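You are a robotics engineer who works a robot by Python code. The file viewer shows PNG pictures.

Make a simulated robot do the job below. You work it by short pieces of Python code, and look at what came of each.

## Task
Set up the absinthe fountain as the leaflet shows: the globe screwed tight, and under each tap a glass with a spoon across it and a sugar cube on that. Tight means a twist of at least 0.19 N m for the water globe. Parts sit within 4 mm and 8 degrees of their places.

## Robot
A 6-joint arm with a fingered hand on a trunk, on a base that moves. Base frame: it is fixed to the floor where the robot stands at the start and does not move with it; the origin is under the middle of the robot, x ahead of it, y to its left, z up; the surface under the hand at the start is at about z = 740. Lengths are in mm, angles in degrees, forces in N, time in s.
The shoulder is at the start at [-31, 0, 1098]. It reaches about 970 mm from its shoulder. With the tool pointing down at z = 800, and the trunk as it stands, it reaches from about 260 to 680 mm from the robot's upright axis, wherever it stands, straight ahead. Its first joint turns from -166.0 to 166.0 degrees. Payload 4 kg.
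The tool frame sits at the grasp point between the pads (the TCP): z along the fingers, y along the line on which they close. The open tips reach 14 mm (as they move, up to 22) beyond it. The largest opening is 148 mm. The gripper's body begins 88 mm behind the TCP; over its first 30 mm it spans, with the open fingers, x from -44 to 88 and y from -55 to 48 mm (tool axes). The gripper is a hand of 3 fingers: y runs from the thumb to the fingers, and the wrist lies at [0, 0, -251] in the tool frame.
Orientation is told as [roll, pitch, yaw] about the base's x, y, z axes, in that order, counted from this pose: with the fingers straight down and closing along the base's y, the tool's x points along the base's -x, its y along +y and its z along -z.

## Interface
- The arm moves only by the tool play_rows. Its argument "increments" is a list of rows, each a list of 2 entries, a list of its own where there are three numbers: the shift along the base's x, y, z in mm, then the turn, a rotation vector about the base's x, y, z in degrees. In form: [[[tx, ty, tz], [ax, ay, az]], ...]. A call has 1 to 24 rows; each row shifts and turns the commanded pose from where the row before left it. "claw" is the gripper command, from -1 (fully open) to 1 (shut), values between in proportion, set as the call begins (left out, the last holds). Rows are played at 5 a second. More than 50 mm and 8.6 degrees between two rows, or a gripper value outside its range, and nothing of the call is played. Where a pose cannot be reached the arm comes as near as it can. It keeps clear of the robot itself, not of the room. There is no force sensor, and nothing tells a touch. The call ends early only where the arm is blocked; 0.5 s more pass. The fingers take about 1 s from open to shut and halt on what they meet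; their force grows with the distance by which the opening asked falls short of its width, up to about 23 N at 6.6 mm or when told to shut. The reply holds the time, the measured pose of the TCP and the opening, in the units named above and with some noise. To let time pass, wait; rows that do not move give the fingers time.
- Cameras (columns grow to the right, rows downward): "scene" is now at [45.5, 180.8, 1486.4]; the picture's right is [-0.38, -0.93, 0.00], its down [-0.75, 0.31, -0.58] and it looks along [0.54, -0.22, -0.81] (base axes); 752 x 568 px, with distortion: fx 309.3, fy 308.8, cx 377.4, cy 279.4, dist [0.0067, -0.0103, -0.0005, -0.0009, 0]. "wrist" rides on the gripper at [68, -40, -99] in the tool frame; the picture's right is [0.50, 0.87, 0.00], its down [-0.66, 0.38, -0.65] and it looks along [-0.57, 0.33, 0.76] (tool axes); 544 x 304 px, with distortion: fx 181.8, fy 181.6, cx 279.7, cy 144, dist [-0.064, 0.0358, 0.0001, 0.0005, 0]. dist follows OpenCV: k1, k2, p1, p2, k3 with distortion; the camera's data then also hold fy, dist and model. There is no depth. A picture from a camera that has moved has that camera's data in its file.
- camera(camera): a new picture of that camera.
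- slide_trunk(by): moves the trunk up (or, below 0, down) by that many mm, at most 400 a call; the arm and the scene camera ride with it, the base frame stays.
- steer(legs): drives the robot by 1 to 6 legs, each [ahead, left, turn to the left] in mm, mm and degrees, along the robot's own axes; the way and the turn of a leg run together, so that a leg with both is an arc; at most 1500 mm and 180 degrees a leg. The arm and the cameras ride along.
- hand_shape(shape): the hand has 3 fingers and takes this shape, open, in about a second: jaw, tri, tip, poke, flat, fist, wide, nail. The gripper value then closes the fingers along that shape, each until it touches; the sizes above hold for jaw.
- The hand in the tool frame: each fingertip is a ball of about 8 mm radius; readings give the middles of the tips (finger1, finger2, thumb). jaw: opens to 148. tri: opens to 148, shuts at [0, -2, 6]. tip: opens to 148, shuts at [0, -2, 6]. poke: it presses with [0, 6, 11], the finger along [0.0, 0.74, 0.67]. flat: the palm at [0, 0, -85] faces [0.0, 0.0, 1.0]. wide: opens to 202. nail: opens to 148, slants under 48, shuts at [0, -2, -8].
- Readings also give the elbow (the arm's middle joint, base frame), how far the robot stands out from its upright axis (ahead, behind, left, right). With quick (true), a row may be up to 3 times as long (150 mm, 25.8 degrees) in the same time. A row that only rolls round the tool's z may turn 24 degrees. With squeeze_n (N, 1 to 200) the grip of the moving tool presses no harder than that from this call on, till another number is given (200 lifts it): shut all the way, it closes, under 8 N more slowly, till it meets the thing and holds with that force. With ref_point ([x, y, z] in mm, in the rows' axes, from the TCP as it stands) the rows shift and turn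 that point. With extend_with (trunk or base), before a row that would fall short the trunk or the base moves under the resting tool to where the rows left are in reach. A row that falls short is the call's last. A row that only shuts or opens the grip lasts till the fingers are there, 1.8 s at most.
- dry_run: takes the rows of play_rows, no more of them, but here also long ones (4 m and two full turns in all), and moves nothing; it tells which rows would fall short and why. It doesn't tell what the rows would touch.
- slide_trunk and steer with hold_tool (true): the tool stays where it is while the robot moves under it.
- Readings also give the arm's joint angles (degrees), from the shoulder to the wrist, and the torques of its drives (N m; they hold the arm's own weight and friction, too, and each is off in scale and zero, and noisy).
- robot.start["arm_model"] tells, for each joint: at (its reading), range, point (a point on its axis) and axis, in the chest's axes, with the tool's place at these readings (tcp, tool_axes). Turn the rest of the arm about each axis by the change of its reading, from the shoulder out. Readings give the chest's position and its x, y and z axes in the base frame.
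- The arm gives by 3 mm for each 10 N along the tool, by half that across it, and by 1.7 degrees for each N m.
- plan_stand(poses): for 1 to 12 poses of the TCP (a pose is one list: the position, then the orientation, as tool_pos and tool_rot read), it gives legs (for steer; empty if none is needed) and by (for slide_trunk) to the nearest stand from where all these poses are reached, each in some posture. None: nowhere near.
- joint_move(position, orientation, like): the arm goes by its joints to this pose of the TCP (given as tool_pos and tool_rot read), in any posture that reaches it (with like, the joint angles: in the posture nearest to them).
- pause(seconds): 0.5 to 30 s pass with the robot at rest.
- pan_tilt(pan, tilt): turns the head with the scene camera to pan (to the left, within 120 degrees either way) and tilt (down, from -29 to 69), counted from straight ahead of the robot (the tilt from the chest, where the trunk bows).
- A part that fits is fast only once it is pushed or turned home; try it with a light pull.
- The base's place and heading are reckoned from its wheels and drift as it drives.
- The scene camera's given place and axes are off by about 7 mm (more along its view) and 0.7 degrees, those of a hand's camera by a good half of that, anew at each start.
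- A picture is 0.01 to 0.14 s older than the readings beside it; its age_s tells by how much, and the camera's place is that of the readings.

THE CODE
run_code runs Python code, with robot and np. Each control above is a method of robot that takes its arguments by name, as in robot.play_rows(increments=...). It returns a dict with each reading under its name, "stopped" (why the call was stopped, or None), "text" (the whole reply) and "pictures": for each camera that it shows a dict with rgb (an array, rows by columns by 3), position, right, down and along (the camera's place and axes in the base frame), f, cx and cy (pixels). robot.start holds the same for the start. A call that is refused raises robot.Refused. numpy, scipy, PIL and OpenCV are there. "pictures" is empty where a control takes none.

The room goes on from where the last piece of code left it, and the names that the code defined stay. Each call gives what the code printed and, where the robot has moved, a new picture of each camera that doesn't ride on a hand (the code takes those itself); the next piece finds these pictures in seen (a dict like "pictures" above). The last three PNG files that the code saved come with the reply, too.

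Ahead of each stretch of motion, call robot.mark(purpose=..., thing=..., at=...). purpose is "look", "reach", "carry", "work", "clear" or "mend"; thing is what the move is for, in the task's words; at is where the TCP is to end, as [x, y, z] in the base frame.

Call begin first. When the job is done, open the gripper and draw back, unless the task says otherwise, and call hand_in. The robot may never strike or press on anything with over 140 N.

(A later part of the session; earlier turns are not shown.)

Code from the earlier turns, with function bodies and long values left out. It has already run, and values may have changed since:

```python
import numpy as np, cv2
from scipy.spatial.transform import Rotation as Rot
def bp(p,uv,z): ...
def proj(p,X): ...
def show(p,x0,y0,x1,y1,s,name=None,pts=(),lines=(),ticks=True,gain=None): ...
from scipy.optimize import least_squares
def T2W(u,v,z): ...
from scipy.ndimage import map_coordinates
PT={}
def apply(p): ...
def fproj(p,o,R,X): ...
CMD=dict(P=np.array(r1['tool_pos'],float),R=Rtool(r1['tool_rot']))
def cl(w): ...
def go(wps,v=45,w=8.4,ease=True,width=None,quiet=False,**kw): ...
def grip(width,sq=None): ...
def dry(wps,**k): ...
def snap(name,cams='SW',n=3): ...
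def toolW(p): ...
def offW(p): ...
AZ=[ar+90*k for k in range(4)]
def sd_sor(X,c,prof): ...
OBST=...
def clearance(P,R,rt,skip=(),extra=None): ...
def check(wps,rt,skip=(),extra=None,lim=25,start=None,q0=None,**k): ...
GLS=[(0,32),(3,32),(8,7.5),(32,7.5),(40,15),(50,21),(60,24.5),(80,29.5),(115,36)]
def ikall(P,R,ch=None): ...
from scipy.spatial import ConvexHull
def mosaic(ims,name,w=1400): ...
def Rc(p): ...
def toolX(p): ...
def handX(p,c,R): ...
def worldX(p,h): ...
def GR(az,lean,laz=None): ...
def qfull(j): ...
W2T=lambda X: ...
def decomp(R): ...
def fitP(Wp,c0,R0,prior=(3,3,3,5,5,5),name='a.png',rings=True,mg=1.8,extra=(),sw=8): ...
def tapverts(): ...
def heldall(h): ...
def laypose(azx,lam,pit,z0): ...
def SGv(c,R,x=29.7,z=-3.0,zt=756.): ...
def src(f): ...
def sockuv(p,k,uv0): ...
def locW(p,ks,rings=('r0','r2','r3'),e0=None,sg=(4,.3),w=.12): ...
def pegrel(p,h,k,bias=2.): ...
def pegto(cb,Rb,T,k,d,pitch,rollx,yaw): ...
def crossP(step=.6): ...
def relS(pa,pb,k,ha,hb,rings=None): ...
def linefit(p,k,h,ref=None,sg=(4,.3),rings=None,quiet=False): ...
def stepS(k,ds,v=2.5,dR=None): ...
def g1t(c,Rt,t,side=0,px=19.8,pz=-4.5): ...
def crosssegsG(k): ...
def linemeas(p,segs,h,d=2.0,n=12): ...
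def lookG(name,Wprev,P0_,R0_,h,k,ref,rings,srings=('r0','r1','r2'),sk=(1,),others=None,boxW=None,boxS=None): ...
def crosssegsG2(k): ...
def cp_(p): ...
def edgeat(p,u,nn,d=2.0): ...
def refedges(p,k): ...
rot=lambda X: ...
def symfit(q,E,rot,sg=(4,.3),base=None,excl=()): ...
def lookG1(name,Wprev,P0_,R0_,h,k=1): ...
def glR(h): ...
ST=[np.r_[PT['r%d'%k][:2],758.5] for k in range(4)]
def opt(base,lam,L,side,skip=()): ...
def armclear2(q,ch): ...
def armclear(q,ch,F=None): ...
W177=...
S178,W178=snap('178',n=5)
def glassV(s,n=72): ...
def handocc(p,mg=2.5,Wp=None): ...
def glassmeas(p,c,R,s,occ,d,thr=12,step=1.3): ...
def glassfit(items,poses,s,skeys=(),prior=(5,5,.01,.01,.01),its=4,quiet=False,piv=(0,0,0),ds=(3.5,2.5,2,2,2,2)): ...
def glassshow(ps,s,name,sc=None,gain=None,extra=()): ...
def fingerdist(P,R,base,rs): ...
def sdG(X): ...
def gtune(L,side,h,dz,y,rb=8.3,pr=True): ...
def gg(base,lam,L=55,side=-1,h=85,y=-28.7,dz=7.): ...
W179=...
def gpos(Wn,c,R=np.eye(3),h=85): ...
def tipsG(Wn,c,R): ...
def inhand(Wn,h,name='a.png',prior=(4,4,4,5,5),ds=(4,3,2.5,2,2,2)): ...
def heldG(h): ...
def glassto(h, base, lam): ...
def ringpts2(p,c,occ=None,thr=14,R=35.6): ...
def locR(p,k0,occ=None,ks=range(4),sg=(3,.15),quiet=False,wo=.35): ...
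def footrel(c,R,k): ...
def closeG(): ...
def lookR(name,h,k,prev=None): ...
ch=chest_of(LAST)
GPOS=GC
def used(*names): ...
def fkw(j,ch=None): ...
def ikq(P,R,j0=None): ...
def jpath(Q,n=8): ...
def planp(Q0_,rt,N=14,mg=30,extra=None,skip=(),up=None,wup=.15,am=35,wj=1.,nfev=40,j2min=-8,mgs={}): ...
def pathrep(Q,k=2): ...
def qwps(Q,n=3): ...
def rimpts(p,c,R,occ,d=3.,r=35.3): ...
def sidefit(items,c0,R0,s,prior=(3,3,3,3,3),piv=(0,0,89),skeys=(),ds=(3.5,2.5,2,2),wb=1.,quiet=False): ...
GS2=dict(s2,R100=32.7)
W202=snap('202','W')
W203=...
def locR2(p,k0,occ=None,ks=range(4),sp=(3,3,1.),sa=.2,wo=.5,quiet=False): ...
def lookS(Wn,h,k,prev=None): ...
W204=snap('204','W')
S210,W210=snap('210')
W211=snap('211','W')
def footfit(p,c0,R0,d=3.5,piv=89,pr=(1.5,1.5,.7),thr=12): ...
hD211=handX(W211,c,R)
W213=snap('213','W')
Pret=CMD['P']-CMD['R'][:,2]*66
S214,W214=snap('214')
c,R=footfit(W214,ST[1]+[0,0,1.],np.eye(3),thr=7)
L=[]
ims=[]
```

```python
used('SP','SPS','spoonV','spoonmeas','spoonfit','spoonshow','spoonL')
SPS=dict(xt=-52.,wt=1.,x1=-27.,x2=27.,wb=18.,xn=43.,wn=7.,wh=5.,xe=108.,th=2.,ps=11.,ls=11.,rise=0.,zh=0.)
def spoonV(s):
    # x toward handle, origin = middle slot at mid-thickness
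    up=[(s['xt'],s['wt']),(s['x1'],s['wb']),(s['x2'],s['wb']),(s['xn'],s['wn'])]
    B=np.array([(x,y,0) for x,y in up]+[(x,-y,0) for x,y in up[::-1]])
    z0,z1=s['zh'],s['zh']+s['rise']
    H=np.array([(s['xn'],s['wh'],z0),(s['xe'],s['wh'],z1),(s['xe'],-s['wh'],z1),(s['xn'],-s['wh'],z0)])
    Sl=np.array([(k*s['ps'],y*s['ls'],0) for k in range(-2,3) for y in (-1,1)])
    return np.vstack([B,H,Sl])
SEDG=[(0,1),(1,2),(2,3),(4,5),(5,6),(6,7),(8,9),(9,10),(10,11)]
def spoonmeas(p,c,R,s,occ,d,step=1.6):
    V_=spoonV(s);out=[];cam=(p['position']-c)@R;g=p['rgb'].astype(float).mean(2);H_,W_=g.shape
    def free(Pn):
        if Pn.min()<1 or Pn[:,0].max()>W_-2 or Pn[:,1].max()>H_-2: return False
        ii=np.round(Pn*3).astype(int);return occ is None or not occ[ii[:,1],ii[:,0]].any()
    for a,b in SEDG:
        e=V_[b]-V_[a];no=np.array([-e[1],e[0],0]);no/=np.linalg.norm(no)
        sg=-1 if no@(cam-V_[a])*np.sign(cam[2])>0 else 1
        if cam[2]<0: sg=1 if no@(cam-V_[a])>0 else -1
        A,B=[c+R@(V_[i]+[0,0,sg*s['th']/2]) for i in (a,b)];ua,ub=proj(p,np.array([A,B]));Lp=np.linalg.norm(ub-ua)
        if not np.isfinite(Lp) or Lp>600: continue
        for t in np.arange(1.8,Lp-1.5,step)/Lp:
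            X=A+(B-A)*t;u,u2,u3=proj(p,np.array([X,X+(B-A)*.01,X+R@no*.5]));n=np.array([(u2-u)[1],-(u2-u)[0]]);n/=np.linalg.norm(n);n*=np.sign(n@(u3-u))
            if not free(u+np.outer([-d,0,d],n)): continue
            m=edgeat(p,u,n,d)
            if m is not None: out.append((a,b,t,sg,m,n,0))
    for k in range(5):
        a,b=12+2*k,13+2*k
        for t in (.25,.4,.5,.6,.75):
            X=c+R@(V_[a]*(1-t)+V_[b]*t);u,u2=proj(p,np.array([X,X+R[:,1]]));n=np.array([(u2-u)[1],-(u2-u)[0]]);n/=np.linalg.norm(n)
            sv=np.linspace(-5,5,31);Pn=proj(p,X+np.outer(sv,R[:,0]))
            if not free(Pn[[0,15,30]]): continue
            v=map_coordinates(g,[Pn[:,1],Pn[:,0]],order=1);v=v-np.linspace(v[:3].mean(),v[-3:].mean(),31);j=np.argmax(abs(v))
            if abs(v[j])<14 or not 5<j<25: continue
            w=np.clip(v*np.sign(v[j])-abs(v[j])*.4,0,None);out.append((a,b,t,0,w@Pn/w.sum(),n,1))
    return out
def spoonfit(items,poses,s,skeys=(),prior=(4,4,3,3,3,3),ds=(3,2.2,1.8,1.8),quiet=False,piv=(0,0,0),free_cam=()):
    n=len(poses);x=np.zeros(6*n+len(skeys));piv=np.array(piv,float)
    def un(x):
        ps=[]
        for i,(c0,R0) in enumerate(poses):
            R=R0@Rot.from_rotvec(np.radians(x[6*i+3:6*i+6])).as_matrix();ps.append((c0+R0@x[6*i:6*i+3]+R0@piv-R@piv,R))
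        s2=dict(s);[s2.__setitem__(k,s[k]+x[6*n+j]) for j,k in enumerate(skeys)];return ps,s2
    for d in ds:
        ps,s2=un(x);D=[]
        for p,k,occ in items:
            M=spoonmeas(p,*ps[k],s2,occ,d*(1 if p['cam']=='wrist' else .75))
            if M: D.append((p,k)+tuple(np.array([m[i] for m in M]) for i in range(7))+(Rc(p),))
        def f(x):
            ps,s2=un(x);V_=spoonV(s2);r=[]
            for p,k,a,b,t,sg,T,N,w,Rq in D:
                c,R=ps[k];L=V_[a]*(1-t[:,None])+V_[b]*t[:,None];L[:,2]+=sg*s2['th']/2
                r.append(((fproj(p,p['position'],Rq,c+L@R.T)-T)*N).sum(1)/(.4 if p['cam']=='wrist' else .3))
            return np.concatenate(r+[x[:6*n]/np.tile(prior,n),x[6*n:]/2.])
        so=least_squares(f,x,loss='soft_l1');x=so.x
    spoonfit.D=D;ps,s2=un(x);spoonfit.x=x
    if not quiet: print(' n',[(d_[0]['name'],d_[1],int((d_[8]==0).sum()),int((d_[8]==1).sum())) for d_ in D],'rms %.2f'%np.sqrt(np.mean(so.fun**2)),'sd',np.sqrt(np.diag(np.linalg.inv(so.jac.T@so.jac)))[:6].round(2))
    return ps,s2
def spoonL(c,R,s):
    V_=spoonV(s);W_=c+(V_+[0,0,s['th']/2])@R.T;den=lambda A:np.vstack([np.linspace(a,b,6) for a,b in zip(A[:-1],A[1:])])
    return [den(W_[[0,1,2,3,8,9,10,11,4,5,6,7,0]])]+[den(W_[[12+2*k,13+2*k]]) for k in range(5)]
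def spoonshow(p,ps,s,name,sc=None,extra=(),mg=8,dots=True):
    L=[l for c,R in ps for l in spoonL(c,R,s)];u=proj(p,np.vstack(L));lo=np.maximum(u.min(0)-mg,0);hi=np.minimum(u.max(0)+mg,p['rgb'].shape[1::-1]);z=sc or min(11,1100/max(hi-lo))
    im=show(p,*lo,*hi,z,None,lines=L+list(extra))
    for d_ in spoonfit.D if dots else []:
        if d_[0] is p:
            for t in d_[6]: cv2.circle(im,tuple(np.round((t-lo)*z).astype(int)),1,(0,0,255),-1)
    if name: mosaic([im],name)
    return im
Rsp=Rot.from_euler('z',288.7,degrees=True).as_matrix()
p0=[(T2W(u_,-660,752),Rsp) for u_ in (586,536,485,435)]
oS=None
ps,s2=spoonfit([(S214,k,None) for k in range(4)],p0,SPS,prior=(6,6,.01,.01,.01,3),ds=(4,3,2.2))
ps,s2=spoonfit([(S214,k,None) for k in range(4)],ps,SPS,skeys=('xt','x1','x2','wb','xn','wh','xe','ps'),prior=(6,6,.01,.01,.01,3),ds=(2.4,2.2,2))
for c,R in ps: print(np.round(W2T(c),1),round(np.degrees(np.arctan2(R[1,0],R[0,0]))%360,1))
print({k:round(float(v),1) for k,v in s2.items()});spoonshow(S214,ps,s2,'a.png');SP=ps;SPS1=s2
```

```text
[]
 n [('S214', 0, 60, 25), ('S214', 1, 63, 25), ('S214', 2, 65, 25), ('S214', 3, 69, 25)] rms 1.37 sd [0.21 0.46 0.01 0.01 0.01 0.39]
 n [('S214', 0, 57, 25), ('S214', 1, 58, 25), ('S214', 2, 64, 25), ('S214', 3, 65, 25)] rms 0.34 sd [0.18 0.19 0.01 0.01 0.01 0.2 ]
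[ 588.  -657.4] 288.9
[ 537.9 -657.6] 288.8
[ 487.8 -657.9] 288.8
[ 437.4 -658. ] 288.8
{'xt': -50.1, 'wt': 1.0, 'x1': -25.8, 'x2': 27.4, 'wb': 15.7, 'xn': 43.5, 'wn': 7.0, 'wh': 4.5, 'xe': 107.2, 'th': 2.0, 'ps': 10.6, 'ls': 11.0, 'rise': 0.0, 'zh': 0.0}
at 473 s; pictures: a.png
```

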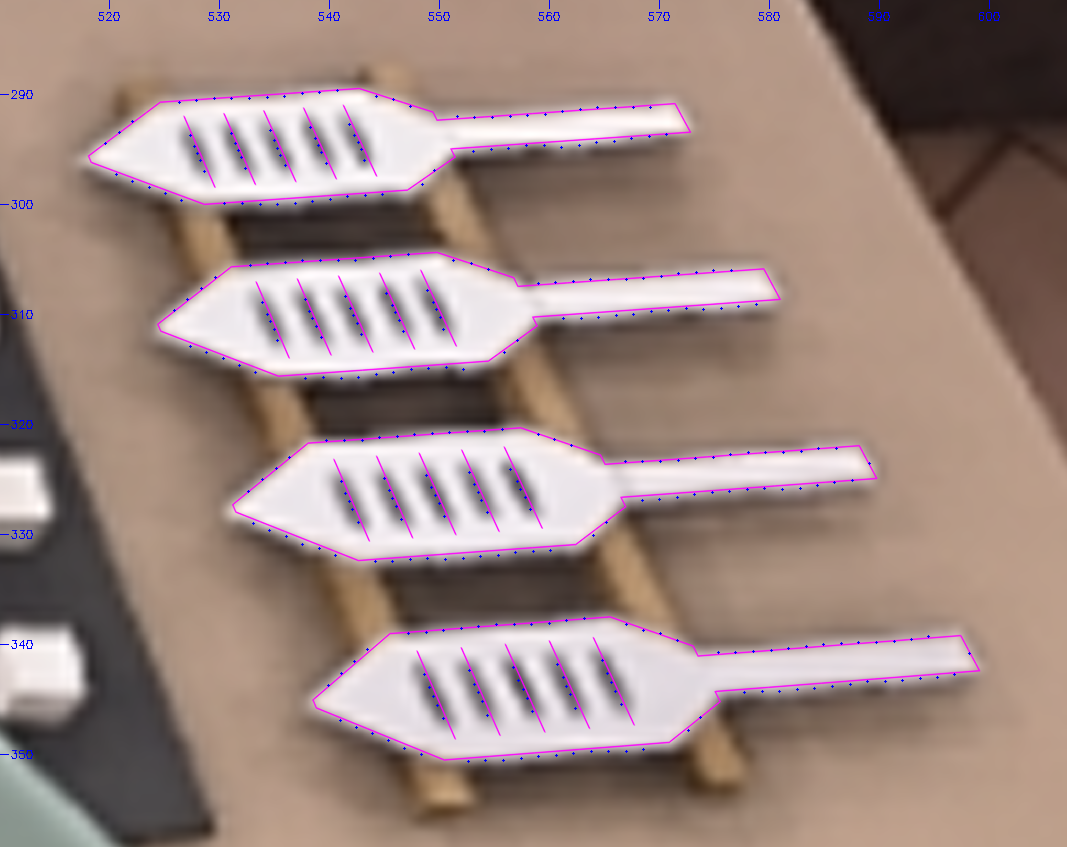

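```python
for p,ks in ((W177,(1,2,3)),(W178,(0,1,2)),(W179,(0,))):
    oc=handocc(p,3)
    for k in ks:
        ps,_=spoonfit([(p,0,oc)],[SP[k]],SPS1,prior=(6,6,.01,.01,.01,3),ds=(4,3,2.2,2),quiet=True);c1=ps[0][0]
        ps,_=spoonfit([(p,0,oc),(S214,0,None)],[ps[0]],SPS1,prior=(6,6,6,.01,.01,3),ds=(4,3,2.2,2),quiet=True)
        print(p['name'],k,(c1-SP[k][0]).round(1),'joint',(ps[0][0]-SP[k][0]).round(1))
print(T2W(0,0,0),SP[0][0])
def spoonpose(c,az,side,xg=66,lean=0,yo=-3.8,tz=6):
    # az: direction of the handle; side +1: thumb = handle+90
    R=GR(az+side*90,lean,az);e=np.array([np.cos(np.radians(az)),np.sin(np.radians(az)),0]);return np.array(c)+e*xg-R@[0,yo,tz],R
for k in range(4):
  for side in (-1,1):
    for lean in (0,10):
      P,R=spoonpose(ST[k]+[0,0,117],AZ[k],side,lean=lean);q=ikall(P,R)
      print(k,side,lean,q,round(armclear(qfull(q),ch)) if not isinstance(q,str) else '',{n:(round(float(v[0])),str(v[1])) for n,v in clearance(P,R,20).items() if v[0]<25})
for k in range(4):
  for side in (-1,1):
      P,R=spoonpose(SP[k][0],288.8,side);print('pick',k,side,P.round(0),ikall(P,R))
```

```text
W177 1 [-3.5 -3.4  0. ] joint [-8.4  5.  12. ]
W177 2 [-3.6 -2.7  0. ] joint [-6.7  4.8 10.4]
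W177 3 [-2.8 -2.   0. ] joint [-4.3  3.6  7.4]
W178 0 [0. 0. 0.] joint [ 2.  -1.1 -2.6]
W178 1 [-2.2 -1.   0. ] joint [-4.1  1.7  5.6]
W178 2 [-2.3 -0.8  0. ] joint [-3.6  1.9  5.4]
W179 0 [0. 0. 0.] joint [ 2.  -1.1 -2.6]
[0. 0. 0.] [ 767.74 -434.21  752.  ]
0 -1 0 [  -7.   41.   78.   -1.   52. -110.] 33 {'T0': (16, 'cam'), 'G0': (5, 'f1tip')}
0 -1 10 [  -9.   48.   65.   -5.   68. -107.] 44 {'G0': (7, 'f1tip')}
0 1 0 [-7. 41. 77. -1. 53. 69.] 36 {'T0': (21, 'palm'), 'G0': (5, 'f2tip')}
0 1 10 [-8. 48. 64. -5. 69. 72.] 41 {'G0': (7, 'f2tip')}
1 -1 0 [-21.  18. 125.  -6.  29. 178.] 67 {'T1': (16, 'cam'), 'G1': (5, 'f1tip')}
1 -1 10 [ -27.   19.  125.  -28.   31. -156.] 106 {'G1': (7, 'f1tip')}
1 1 0 [-21.  19. 123.  -6.  30.  -2.] 65 {'T1': (22, 'palm'), 'G1': (5, 'f2tip')}
1 1 10 [-27.  20. 124. -28.  31.  23.] 106 {'G1': (7, 'f2tip')}
2 -1 0 [ 16.  11. 139.   7.  22.  40.] 64 {'T2': (16, 'cam'), 'G2': (5, 'f1tip')}
2 -1 10 [ 22.  10. 144.  44.  16.  -2.] 105 {'G2': (7, 'f1tip')}
2 1 0 [  15.   11.  140.    6.   21. -139.] 64 {'T2': (20, 'palm'), 'G2': (5, 'f2tip')}
2 1 10 [ 21.   9. 145.  45.  15. 178.] 106 {'G2': (7, 'f2tip')}
3 -1 0 [ 16.  35.  91.   3.  46. -46.] 51 {'T3': (16, 'cam'), 'G3': (6, 'f1tip')}
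3 -1 10 [ 19.  39.  82.  11.  58. -54.] 83 {'G3': (8, 'f1tip')}
3 1 0 [ 17.  34.  92.   4.  45. 133.] 58 {'T3': (20, 'palm'), 'G3': (6, 'f2tip')}
3 1 10 [ 20.  39.  84.  12.  57. 125.] 84 {'G3': (8, 'f2tip')}
pick 0 -1 [ 793. -495.  758.] [ 53.  53.  86.  12.  37. -45.]
pick 0 1 [ 785. -498.  758.] [ 53.  52.  87.  12.  36. 134.]
pick 1 -1 [ 745. -512.  758.] [ 56.  49.  96.  14.  31. -51.]
pick 1 1 [ 738. -514.  758.] [ 56.  49.  97.  15.  30. 128.]
pick 2 -1 [ 698. -528.  758.] [ 59.  46. 104.  17.  26. -58.]
pick 2 1 [ 691. -530.  758.] [ 60.  46. 105.  18.  25. 121.]
pick 3 -1 [ 650. -544.  758.] [ 63.  44. 111.  22.  22. -66.]
pick 3 1 [ 643. -547.  758.] [ 64.  44. 112.  23.  21. 112.]
at 473 s; pictures: none, as the robot has not moved
```

```python
o=PT['lBL'];e1=PT['lBR']-o;e1/=np.linalg.norm(e1);e2=PT['lTL']-o;e2-=e1*(e2@e1);e2/=np.linalg.norm(e2);nn_=np.cross(e1,e2)
ims=[]
for p,uv in ((W203,(462,121)),(W204,(462,128)),(W202,(392,74)),(W210,(437,152))):
    r0,dr=p['position'],bp(p,np.array(uv,float),700)-p['position'];X0=r0+dr*((o-r0)@nn_)/(dr@nn_)
    a=np.linspace(-45,45,720);A,B=np.meshgrid(a,-a);u=proj(p,(X0+A.reshape(-1,1)*e1+B.reshape(-1,1)*e2))
    im=np.stack([map_coordinates(p['rgb'][...,k].astype(float),[u[:,1],u[:,0]],order=3).reshape(720,720) for k in range(3)],-1)
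    ims.append(np.clip((np.clip(im,0,255)/255)**.7*255,0,255).astype(np.uint8))
from PIL import Image
Image.fromarray(np.vstack([np.hstack(ims[:2]),np.hstack(ims[2:])])).save('a.png')
```

```text
at 473 s; pictures: a.png
```

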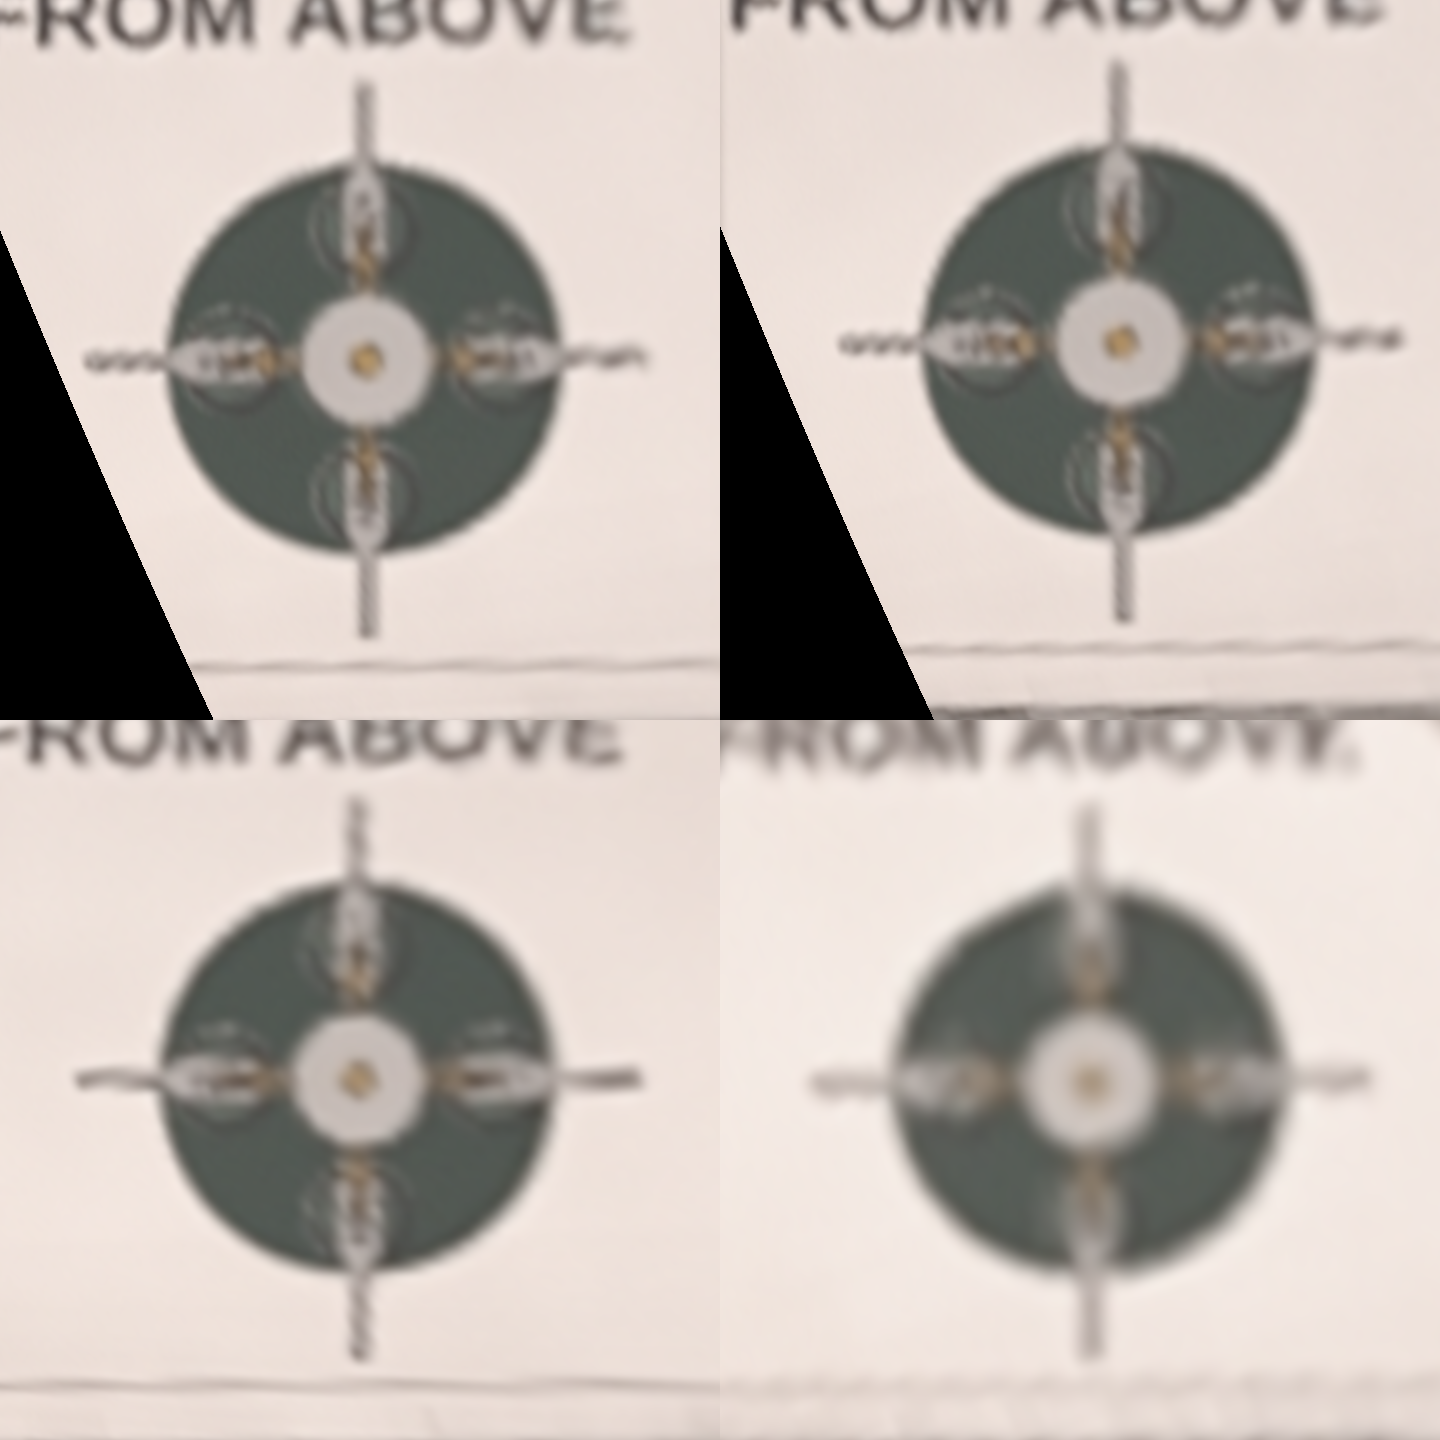

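```python
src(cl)
Ps,Rs_=spoonpose(SP[0][0]+[-2,0,0],288.8,-1)
qs_=ikq(Pret,CMD['R']);qe=ikq(Ps+[0,0,60],Rs_)
via=[ikq(np.array(P),GR(*a)) for P,a in (([440,-60,985],(222,15,140)),([470,-200,1000],(212,0,140)),([620,-380,950],(204,0,140)))]
print(np.round(via))
QS=planp([qs_]+via+[qe],[45,45,45],N=16,mg=32,nfev=30,j2min=-6);print(planp.cost);pathrep(QS,1)
wps=qwps(QS)
check([(Pret,CMD['R'])],77,lim=30)
q=check(wps,25,lim=45,start=(Pret,CMD['R']),q0=qfull(qs_));dry([(Pret,CMD['R'])]+wps)
```

```text
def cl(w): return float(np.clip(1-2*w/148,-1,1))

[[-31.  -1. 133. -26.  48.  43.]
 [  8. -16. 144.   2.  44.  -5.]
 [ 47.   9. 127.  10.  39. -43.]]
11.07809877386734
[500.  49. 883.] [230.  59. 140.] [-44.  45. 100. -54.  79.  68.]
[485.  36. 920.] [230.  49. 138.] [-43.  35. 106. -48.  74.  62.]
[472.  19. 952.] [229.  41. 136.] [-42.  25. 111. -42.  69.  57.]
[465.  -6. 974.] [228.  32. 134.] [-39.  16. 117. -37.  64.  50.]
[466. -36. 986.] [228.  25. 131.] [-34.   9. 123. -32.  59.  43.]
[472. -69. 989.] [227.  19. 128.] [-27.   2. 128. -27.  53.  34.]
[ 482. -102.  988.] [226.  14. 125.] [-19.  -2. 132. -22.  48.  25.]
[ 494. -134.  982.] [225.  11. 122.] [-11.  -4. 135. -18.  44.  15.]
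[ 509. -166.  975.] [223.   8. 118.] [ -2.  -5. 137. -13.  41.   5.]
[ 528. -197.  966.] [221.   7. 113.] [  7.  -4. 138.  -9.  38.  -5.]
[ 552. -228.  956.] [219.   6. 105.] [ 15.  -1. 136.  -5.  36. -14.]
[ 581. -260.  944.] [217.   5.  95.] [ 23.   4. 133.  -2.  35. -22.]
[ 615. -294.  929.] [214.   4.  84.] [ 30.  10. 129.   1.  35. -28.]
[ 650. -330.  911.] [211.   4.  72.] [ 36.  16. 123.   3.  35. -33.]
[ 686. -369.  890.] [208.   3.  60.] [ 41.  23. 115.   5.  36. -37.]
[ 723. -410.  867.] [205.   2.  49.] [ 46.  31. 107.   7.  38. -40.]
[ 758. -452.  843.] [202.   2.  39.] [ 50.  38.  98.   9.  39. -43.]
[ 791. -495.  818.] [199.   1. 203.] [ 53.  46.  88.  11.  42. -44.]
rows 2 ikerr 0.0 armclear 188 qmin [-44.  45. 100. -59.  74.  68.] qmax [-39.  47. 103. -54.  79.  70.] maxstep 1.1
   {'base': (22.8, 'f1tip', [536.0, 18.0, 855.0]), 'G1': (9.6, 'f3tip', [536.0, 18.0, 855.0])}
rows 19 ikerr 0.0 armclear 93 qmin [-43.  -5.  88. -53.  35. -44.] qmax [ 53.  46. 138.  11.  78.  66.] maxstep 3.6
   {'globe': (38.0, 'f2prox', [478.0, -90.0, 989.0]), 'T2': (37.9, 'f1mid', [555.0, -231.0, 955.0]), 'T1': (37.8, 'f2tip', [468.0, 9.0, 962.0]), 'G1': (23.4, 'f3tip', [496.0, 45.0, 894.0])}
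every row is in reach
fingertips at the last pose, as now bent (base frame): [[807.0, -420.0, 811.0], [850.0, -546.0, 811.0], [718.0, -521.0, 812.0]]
at 473 s; pictures: scene
```

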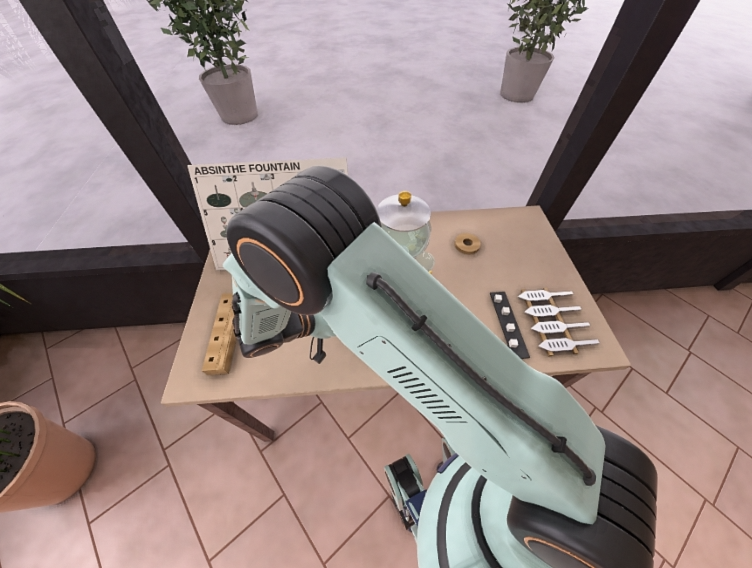

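```python
for rt in (77,60,40): check(wps[:7],rt,lim=30,start=(Pret,CMD['R']),q0=qfull(qs_))
go([(Pret,CMD['R'])],v=28)
robot.mark(purpose='reach',thing='spoon',at=Ps.round(0).tolist())
go(wps,v=45,width=32,squeeze_n=200)
S215,W215=snap('215')
oc=handocc(W215,2)
for k in (0,1):
    ps,_=spoonfit([(W215,0,oc)],[SP[k]],SPS1,prior=(6,6,5,.3,.3,3),ds=(5,4,3,2.2,2));print((ps[0][0]-SP[k][0]).round(1),spoonfit.x.round(1))
show(W215,0,0,544,304,2.5,'a.png',lines=[l for c,R in SP for l in spoonL(c,R,SPS1)])
```

```text
rows 4 ikerr 0.0 armclear 214 qmin [-43.  22. 101. -53.  67.  55.] qmax [-41.  43. 113. -41.  78.  66.] maxstep 3.0
   {'T1': (24.8, 'f2tip', [469.0, 11.0, 960.0])}
rows 4 ikerr 0.0 armclear 214 qmin [-43.  22. 101. -53.  67.  55.] qmax [-41.  43. 113. -41.  78.  66.] maxstep 3.0
   {'T1': (29.6, 'f2tip', [469.0, 11.0, 960.0])}
rows 4 ikerr 0.0 armclear 214 qmin [-43.  22. 101. -53.  67.  55.] qmax [-41.  43. 113. -41.  78.  66.] maxstep 3.0
   {'G1': (25.0, 'f3tip', [496.0, 46.0, 894.0])}
t 474.5 pos [501.2, 46.9, 884.2] rot [-0.6, -58.5, -39.5] err [ 1.1 -1.8  0.9] [-0.03  0.13 -0.04] w 137.3  
  tips [[66.9, 39.0, 6.3], [-66.0, 37.7, 5.8], [0.1, -77.2, 4.6]] q [-43.2, 45.2, 0.0, 99.6, -54.3, 79.0, 67.2] tau [-1.3, -18.86, -0.4, -4.23, -0.32, 0.88, -0.04]
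t 478.8 pos [792.4, -495.7, 819.0] rot [-0.2, 0.1, -71.0] err [ 1.7 -0.2  1. ] [-0.01  0.2   0.19] w 32.2  
  tips [[20.2, 12.0, 5.9], [-19.9, 12.4, 6.1], [-0.1, -24.4, 6.8]] q [53.3, 46.1, 0.0, 86.8, 10.4, 42.3, -43.9] tau [2.35, -20.91, 0.01, -5.19, -0.06, 0.01, -0.07]
 n [('W215', 0, 157, 15)] rms 0.65 sd [0.07 0.1  0.36 0.3  0.36 0.11]
[-2.8  2.3  2.7] [-3.  -1.9  2.7 -0.1 -0.2  0.1]
 n [('W215', 0, 135, 1)] rms 1.09 sd [0.35 0.08 1.   0.46 0.47 0.09]
[-2.5  3.5  8.8] [-4.1 -1.2  8.8  0.3 -0.5  0.6]
at 479 s; pictures: scene, a.png
```

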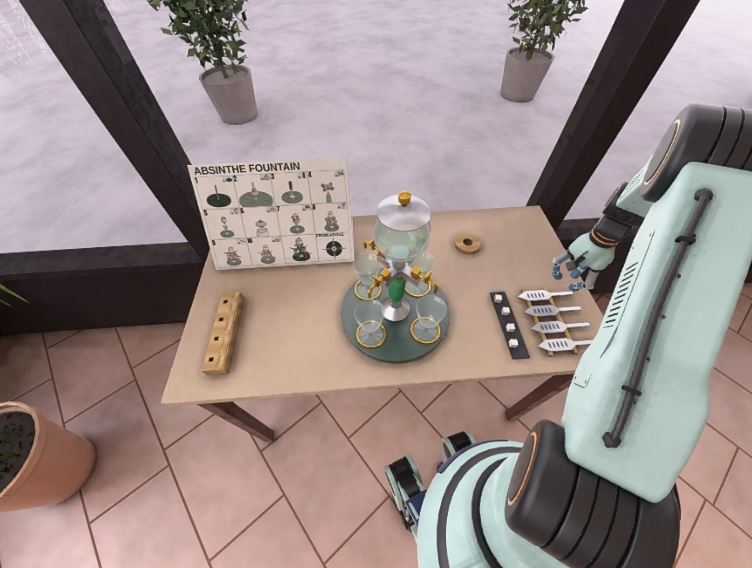

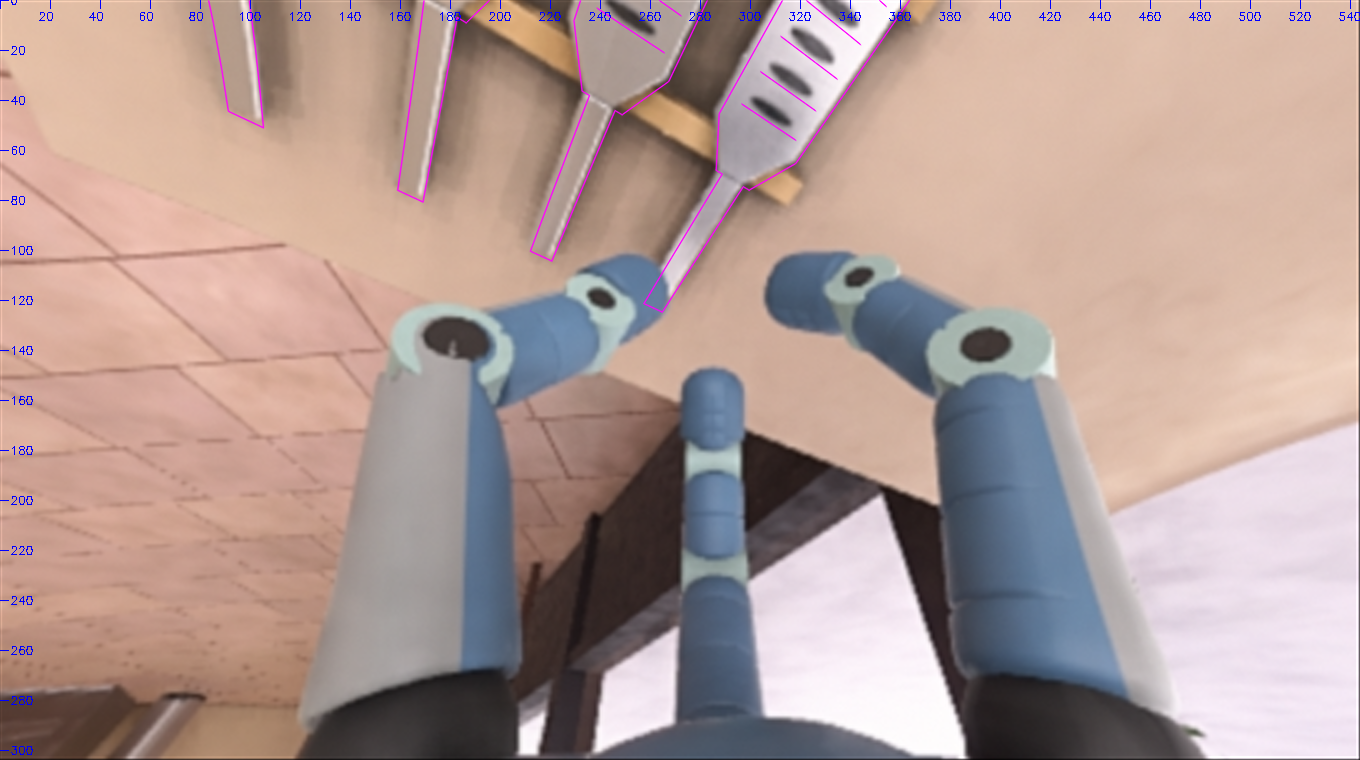

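```python
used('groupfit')
def groupfit(pics,poses,s,skeys=(),sp=(5,5,5),sa=.15,ds=(4,3,2.2,2,2)):
    x=np.zeros(6*len(pics)+len(skeys));n=len(pics)
    def un(x,i):
        c0=poses[0][0];R=Rot.from_rotvec(np.radians(x[6*i+3:6*i+6])).as_matrix();return [(c0+x[6*i:6*i+3]+R@(c-c0),R@Rr) for c,Rr in poses]
    def sh(x): s2=dict(s);[s2.__setitem__(k,s[k]+x[6*n+j]) for j,k in enumerate(skeys)];return s2
    OC=[handocc(p,2) if p['cam']=='wrist' else None for p in pics]
    for d in ds:
        D=[]
        for i,p in enumerate(pics):
            for k,(c,R) in enumerate(un(x,i)):
                M=spoonmeas(p,c,R,sh(x),OC[i],d*(1 if p['cam']=='wrist' else .75))
                if M: D.append((p,(i,k))+tuple(np.array([m[j] for m in M]) for j in range(7))+(Rc(p),))
        def f(x):
            s2=sh(x);V_=spoonV(s2);r=[];PS=[un(x,i) for i in range(n)]
            for p,(i,k),a,b,t,sg,T,N,w,Rq in D:
                c,R=PS[i][k];L=V_[a]*(1-t[:,None])+V_[b]*t[:,None];L[:,2]+=sg*s2['th']/2
                r.append(((fproj(p,p['position'],Rq,c+L@R.T)-T)*N).sum(1)/.4)
            return np.concatenate(r+[x[:6*n]/np.tile(np.r_[sp,[sa]*3],n),x[6*n:]/2.])
        so=least_squares(f,x,loss='soft_l1');x=so.x
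    spoonfit.D=D;sd=np.sqrt(np.diag(np.linalg.inv(so.jac.T@so.jac)))
    print('rms %.2f'%np.sqrt(np.mean(so.fun**2)),x[:6*n].round(2),sd[:3].round(2),{k:round(float(sh(x)[k]),1) for k in skeys});return [un(x,i) for i in range(n)],sh(x)
PS,s2=groupfit([W215],SP,dict(SPS1,ls=8.),skeys=('x2','wb','xn','wn','wh','xe','ps','th'))
spoonshow(W215,PS[0],s2,None,sc=5);ims=[spoonshow(W215,PS[0][:2],s2,'a.png',sc=8)];show(W215,200,0,380,135,8,'b.png')
```

```text
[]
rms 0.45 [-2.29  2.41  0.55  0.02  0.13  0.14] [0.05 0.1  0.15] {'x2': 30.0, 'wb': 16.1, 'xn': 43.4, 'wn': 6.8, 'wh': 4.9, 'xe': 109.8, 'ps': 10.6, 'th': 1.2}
at 479 s; pictures: a.png, b.png
```

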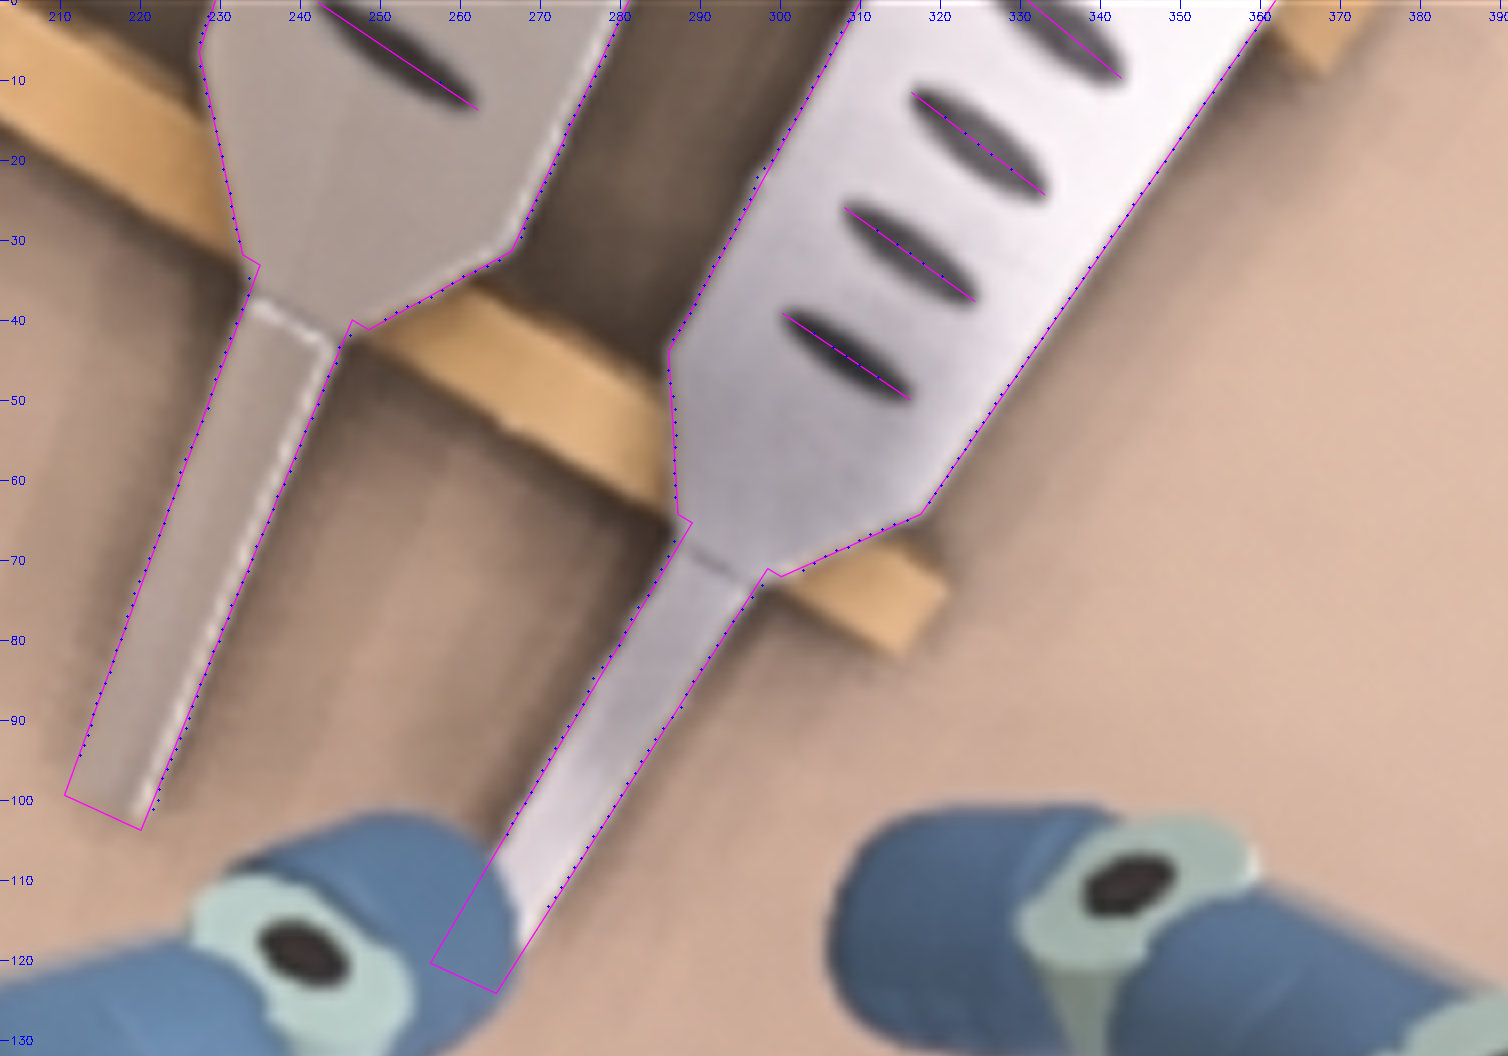

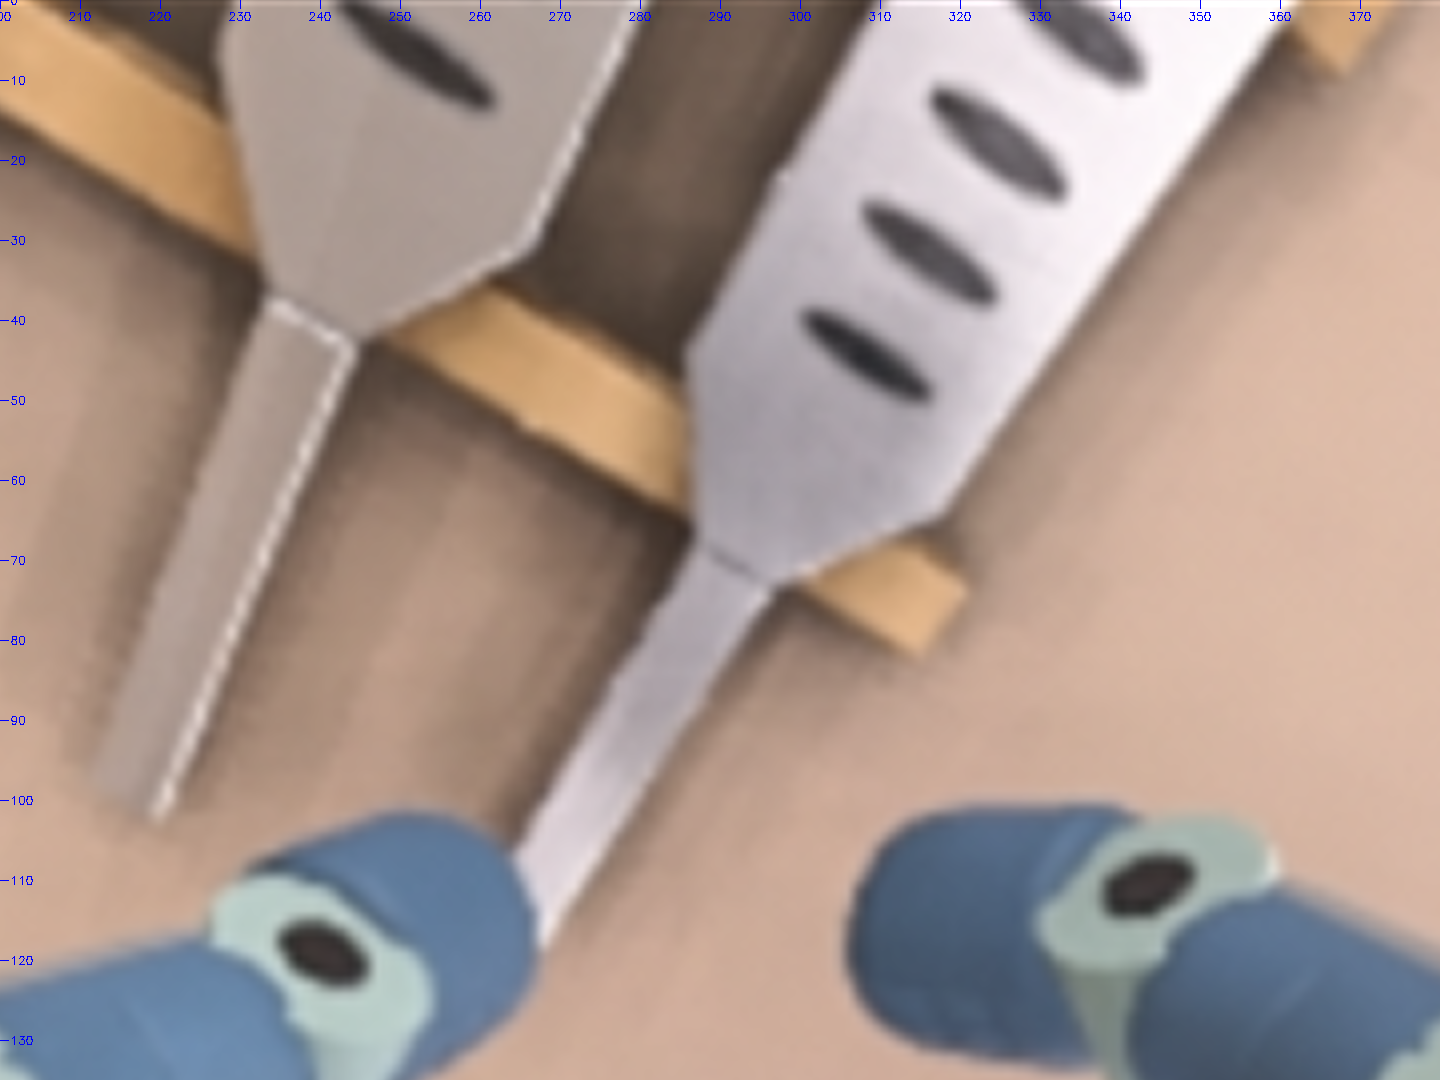

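```python
SPS2=dict(s2,xn=46.,wn=5.,wh=5.,wb=16.,x2=30.,xe=110.,th=1.5,ls=8.,x1=-26.,xt=-50.5)
PS,s3=groupfit([W215],SP,SPS2,skeys=('zh',),ds=(3,2.2,2))
c0,R0=PS[0][0]
def spoontool(p,c,R):
    t,Rt=toolW(p);cl_=(c-t)@Rt;Rl=Rt.T@R;k=-cl_[0]/Rl[0,0];g=cl_+Rl[:,0]*k
    print('grip at x=%.1f of spoon; handle at tool y %.1f z %.1f; yaw %.1f pitch(blade down+) %.1f roll %.1f'%(k,g[1],g[2],np.degrees(np.arctan(Rl[1,0]/Rl[0,0])),-np.degrees(np.arcsin(Rl[2,0])),np.degrees(np.arcsin(Rl[2,1]))));return k,g
Pg,Rg=spoonpose(c0+[0,0,.6],np.degrees(np.arctan2(R0[1,0],R0[0,0])),-1,xg=67);o_=offW(W215);print(Pg,o_)
go([(Pg-o_*[.8,.8,.3]+[0,0,25],Rg),(Pg-o_*[.8,.8,.3],Rg)],v=18)
S216,W216=snap('216')
ps,_=spoonfit([(W216,0,handocc(W216,2))],[(c0,R0)],SPS2,prior=(3,3,3,.3,.3,1),ds=(4,3,2.2,2));print((ps[0][0]-c0).round(2),offW(W216));spoontool(W216,*ps[0])
PS,_=groupfit([W216],PS[0],SPS2,ds=(4,3,2.2,2));spoontool(W216,*PS[0][0])
spoonshow(W216,PS[0][:2],SPS2,'a.png',sc=6,mg=25)
```

```text
rms 0.52 [-2.26  2.42  0.5  -0.07  0.23  0.09] [0.05 0.05 0.16] {'zh': -0.2}
[ 790.84 -493.91  759.1 ] [1.26 0.94 0.22]
t 480.3 pos [791.7, -495.7, 760.4] rot [0.0, 0.1, -71.1] err [ 1.9 -1.   1.4] [ 0.05  0.01 -0.01] w 32.6  
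  tips [[17.0, 10.6, 3.9], [-19.9, 12.4, 6.1], [-0.1, -24.4, 6.8]] q [52.6, 52.4, 0.0, 85.6, 11.8, 37.1, -44.8] tau [2.59, -18.4, -0.37, -3.18, 0.06, 0.16, -0.11]
 n [('W216', 0, 235, 17)] rms 0.55 sd [0.05 0.1  0.32 0.53 0.19 0.08]
[1.11 0.43 1.57] [2.3  0.64 1.58]
grip at x=67.6 of spoon; handle at tool y -3.4 z 7.8; yaw -0.5 pitch(blade down+) -1.0 roll 1.5
rms 0.79 [ 1.14  0.5   1.22  0.12 -0.48 -0.23] [0.03 0.03 0.05] {}
grip at x=67.6 of spoon; handle at tool y -4.0 z 6.8; yaw 0.1 pitch(blade down+) 0.1 roll -0.1
at 480 s; pictures: scene
```

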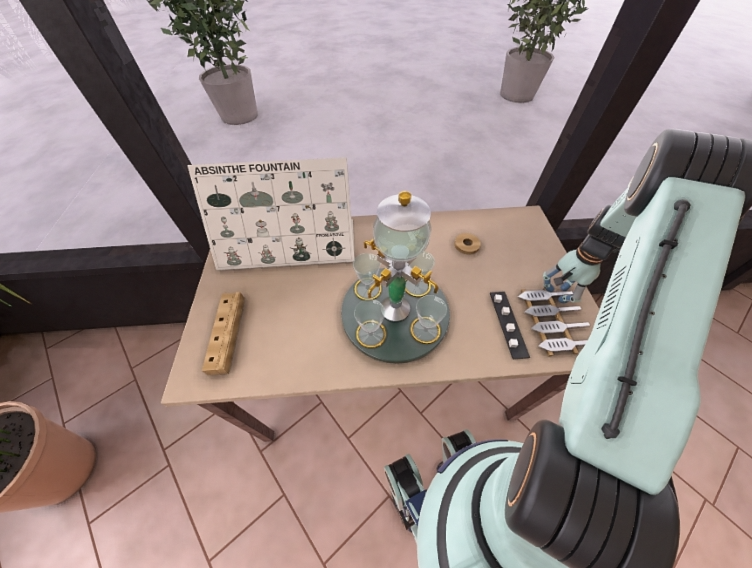

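```python
show(W216,200,0,400,190,6.5,'b.png',lines=spoonL(*PS[0][0],SPS2))
c_,R_=PS[0][0]
for uv in ((322,74),(314,82),(300,63)):
    X=bp(W215,np.array(uv,float),752);print(((X-c0)@R0).round(1))
```

```text
[35.  25.2 -0.4]
[44.8 23.5 -0.4]
[37.1  2.6 -0.5]
at 480 s; pictures: b.png
```

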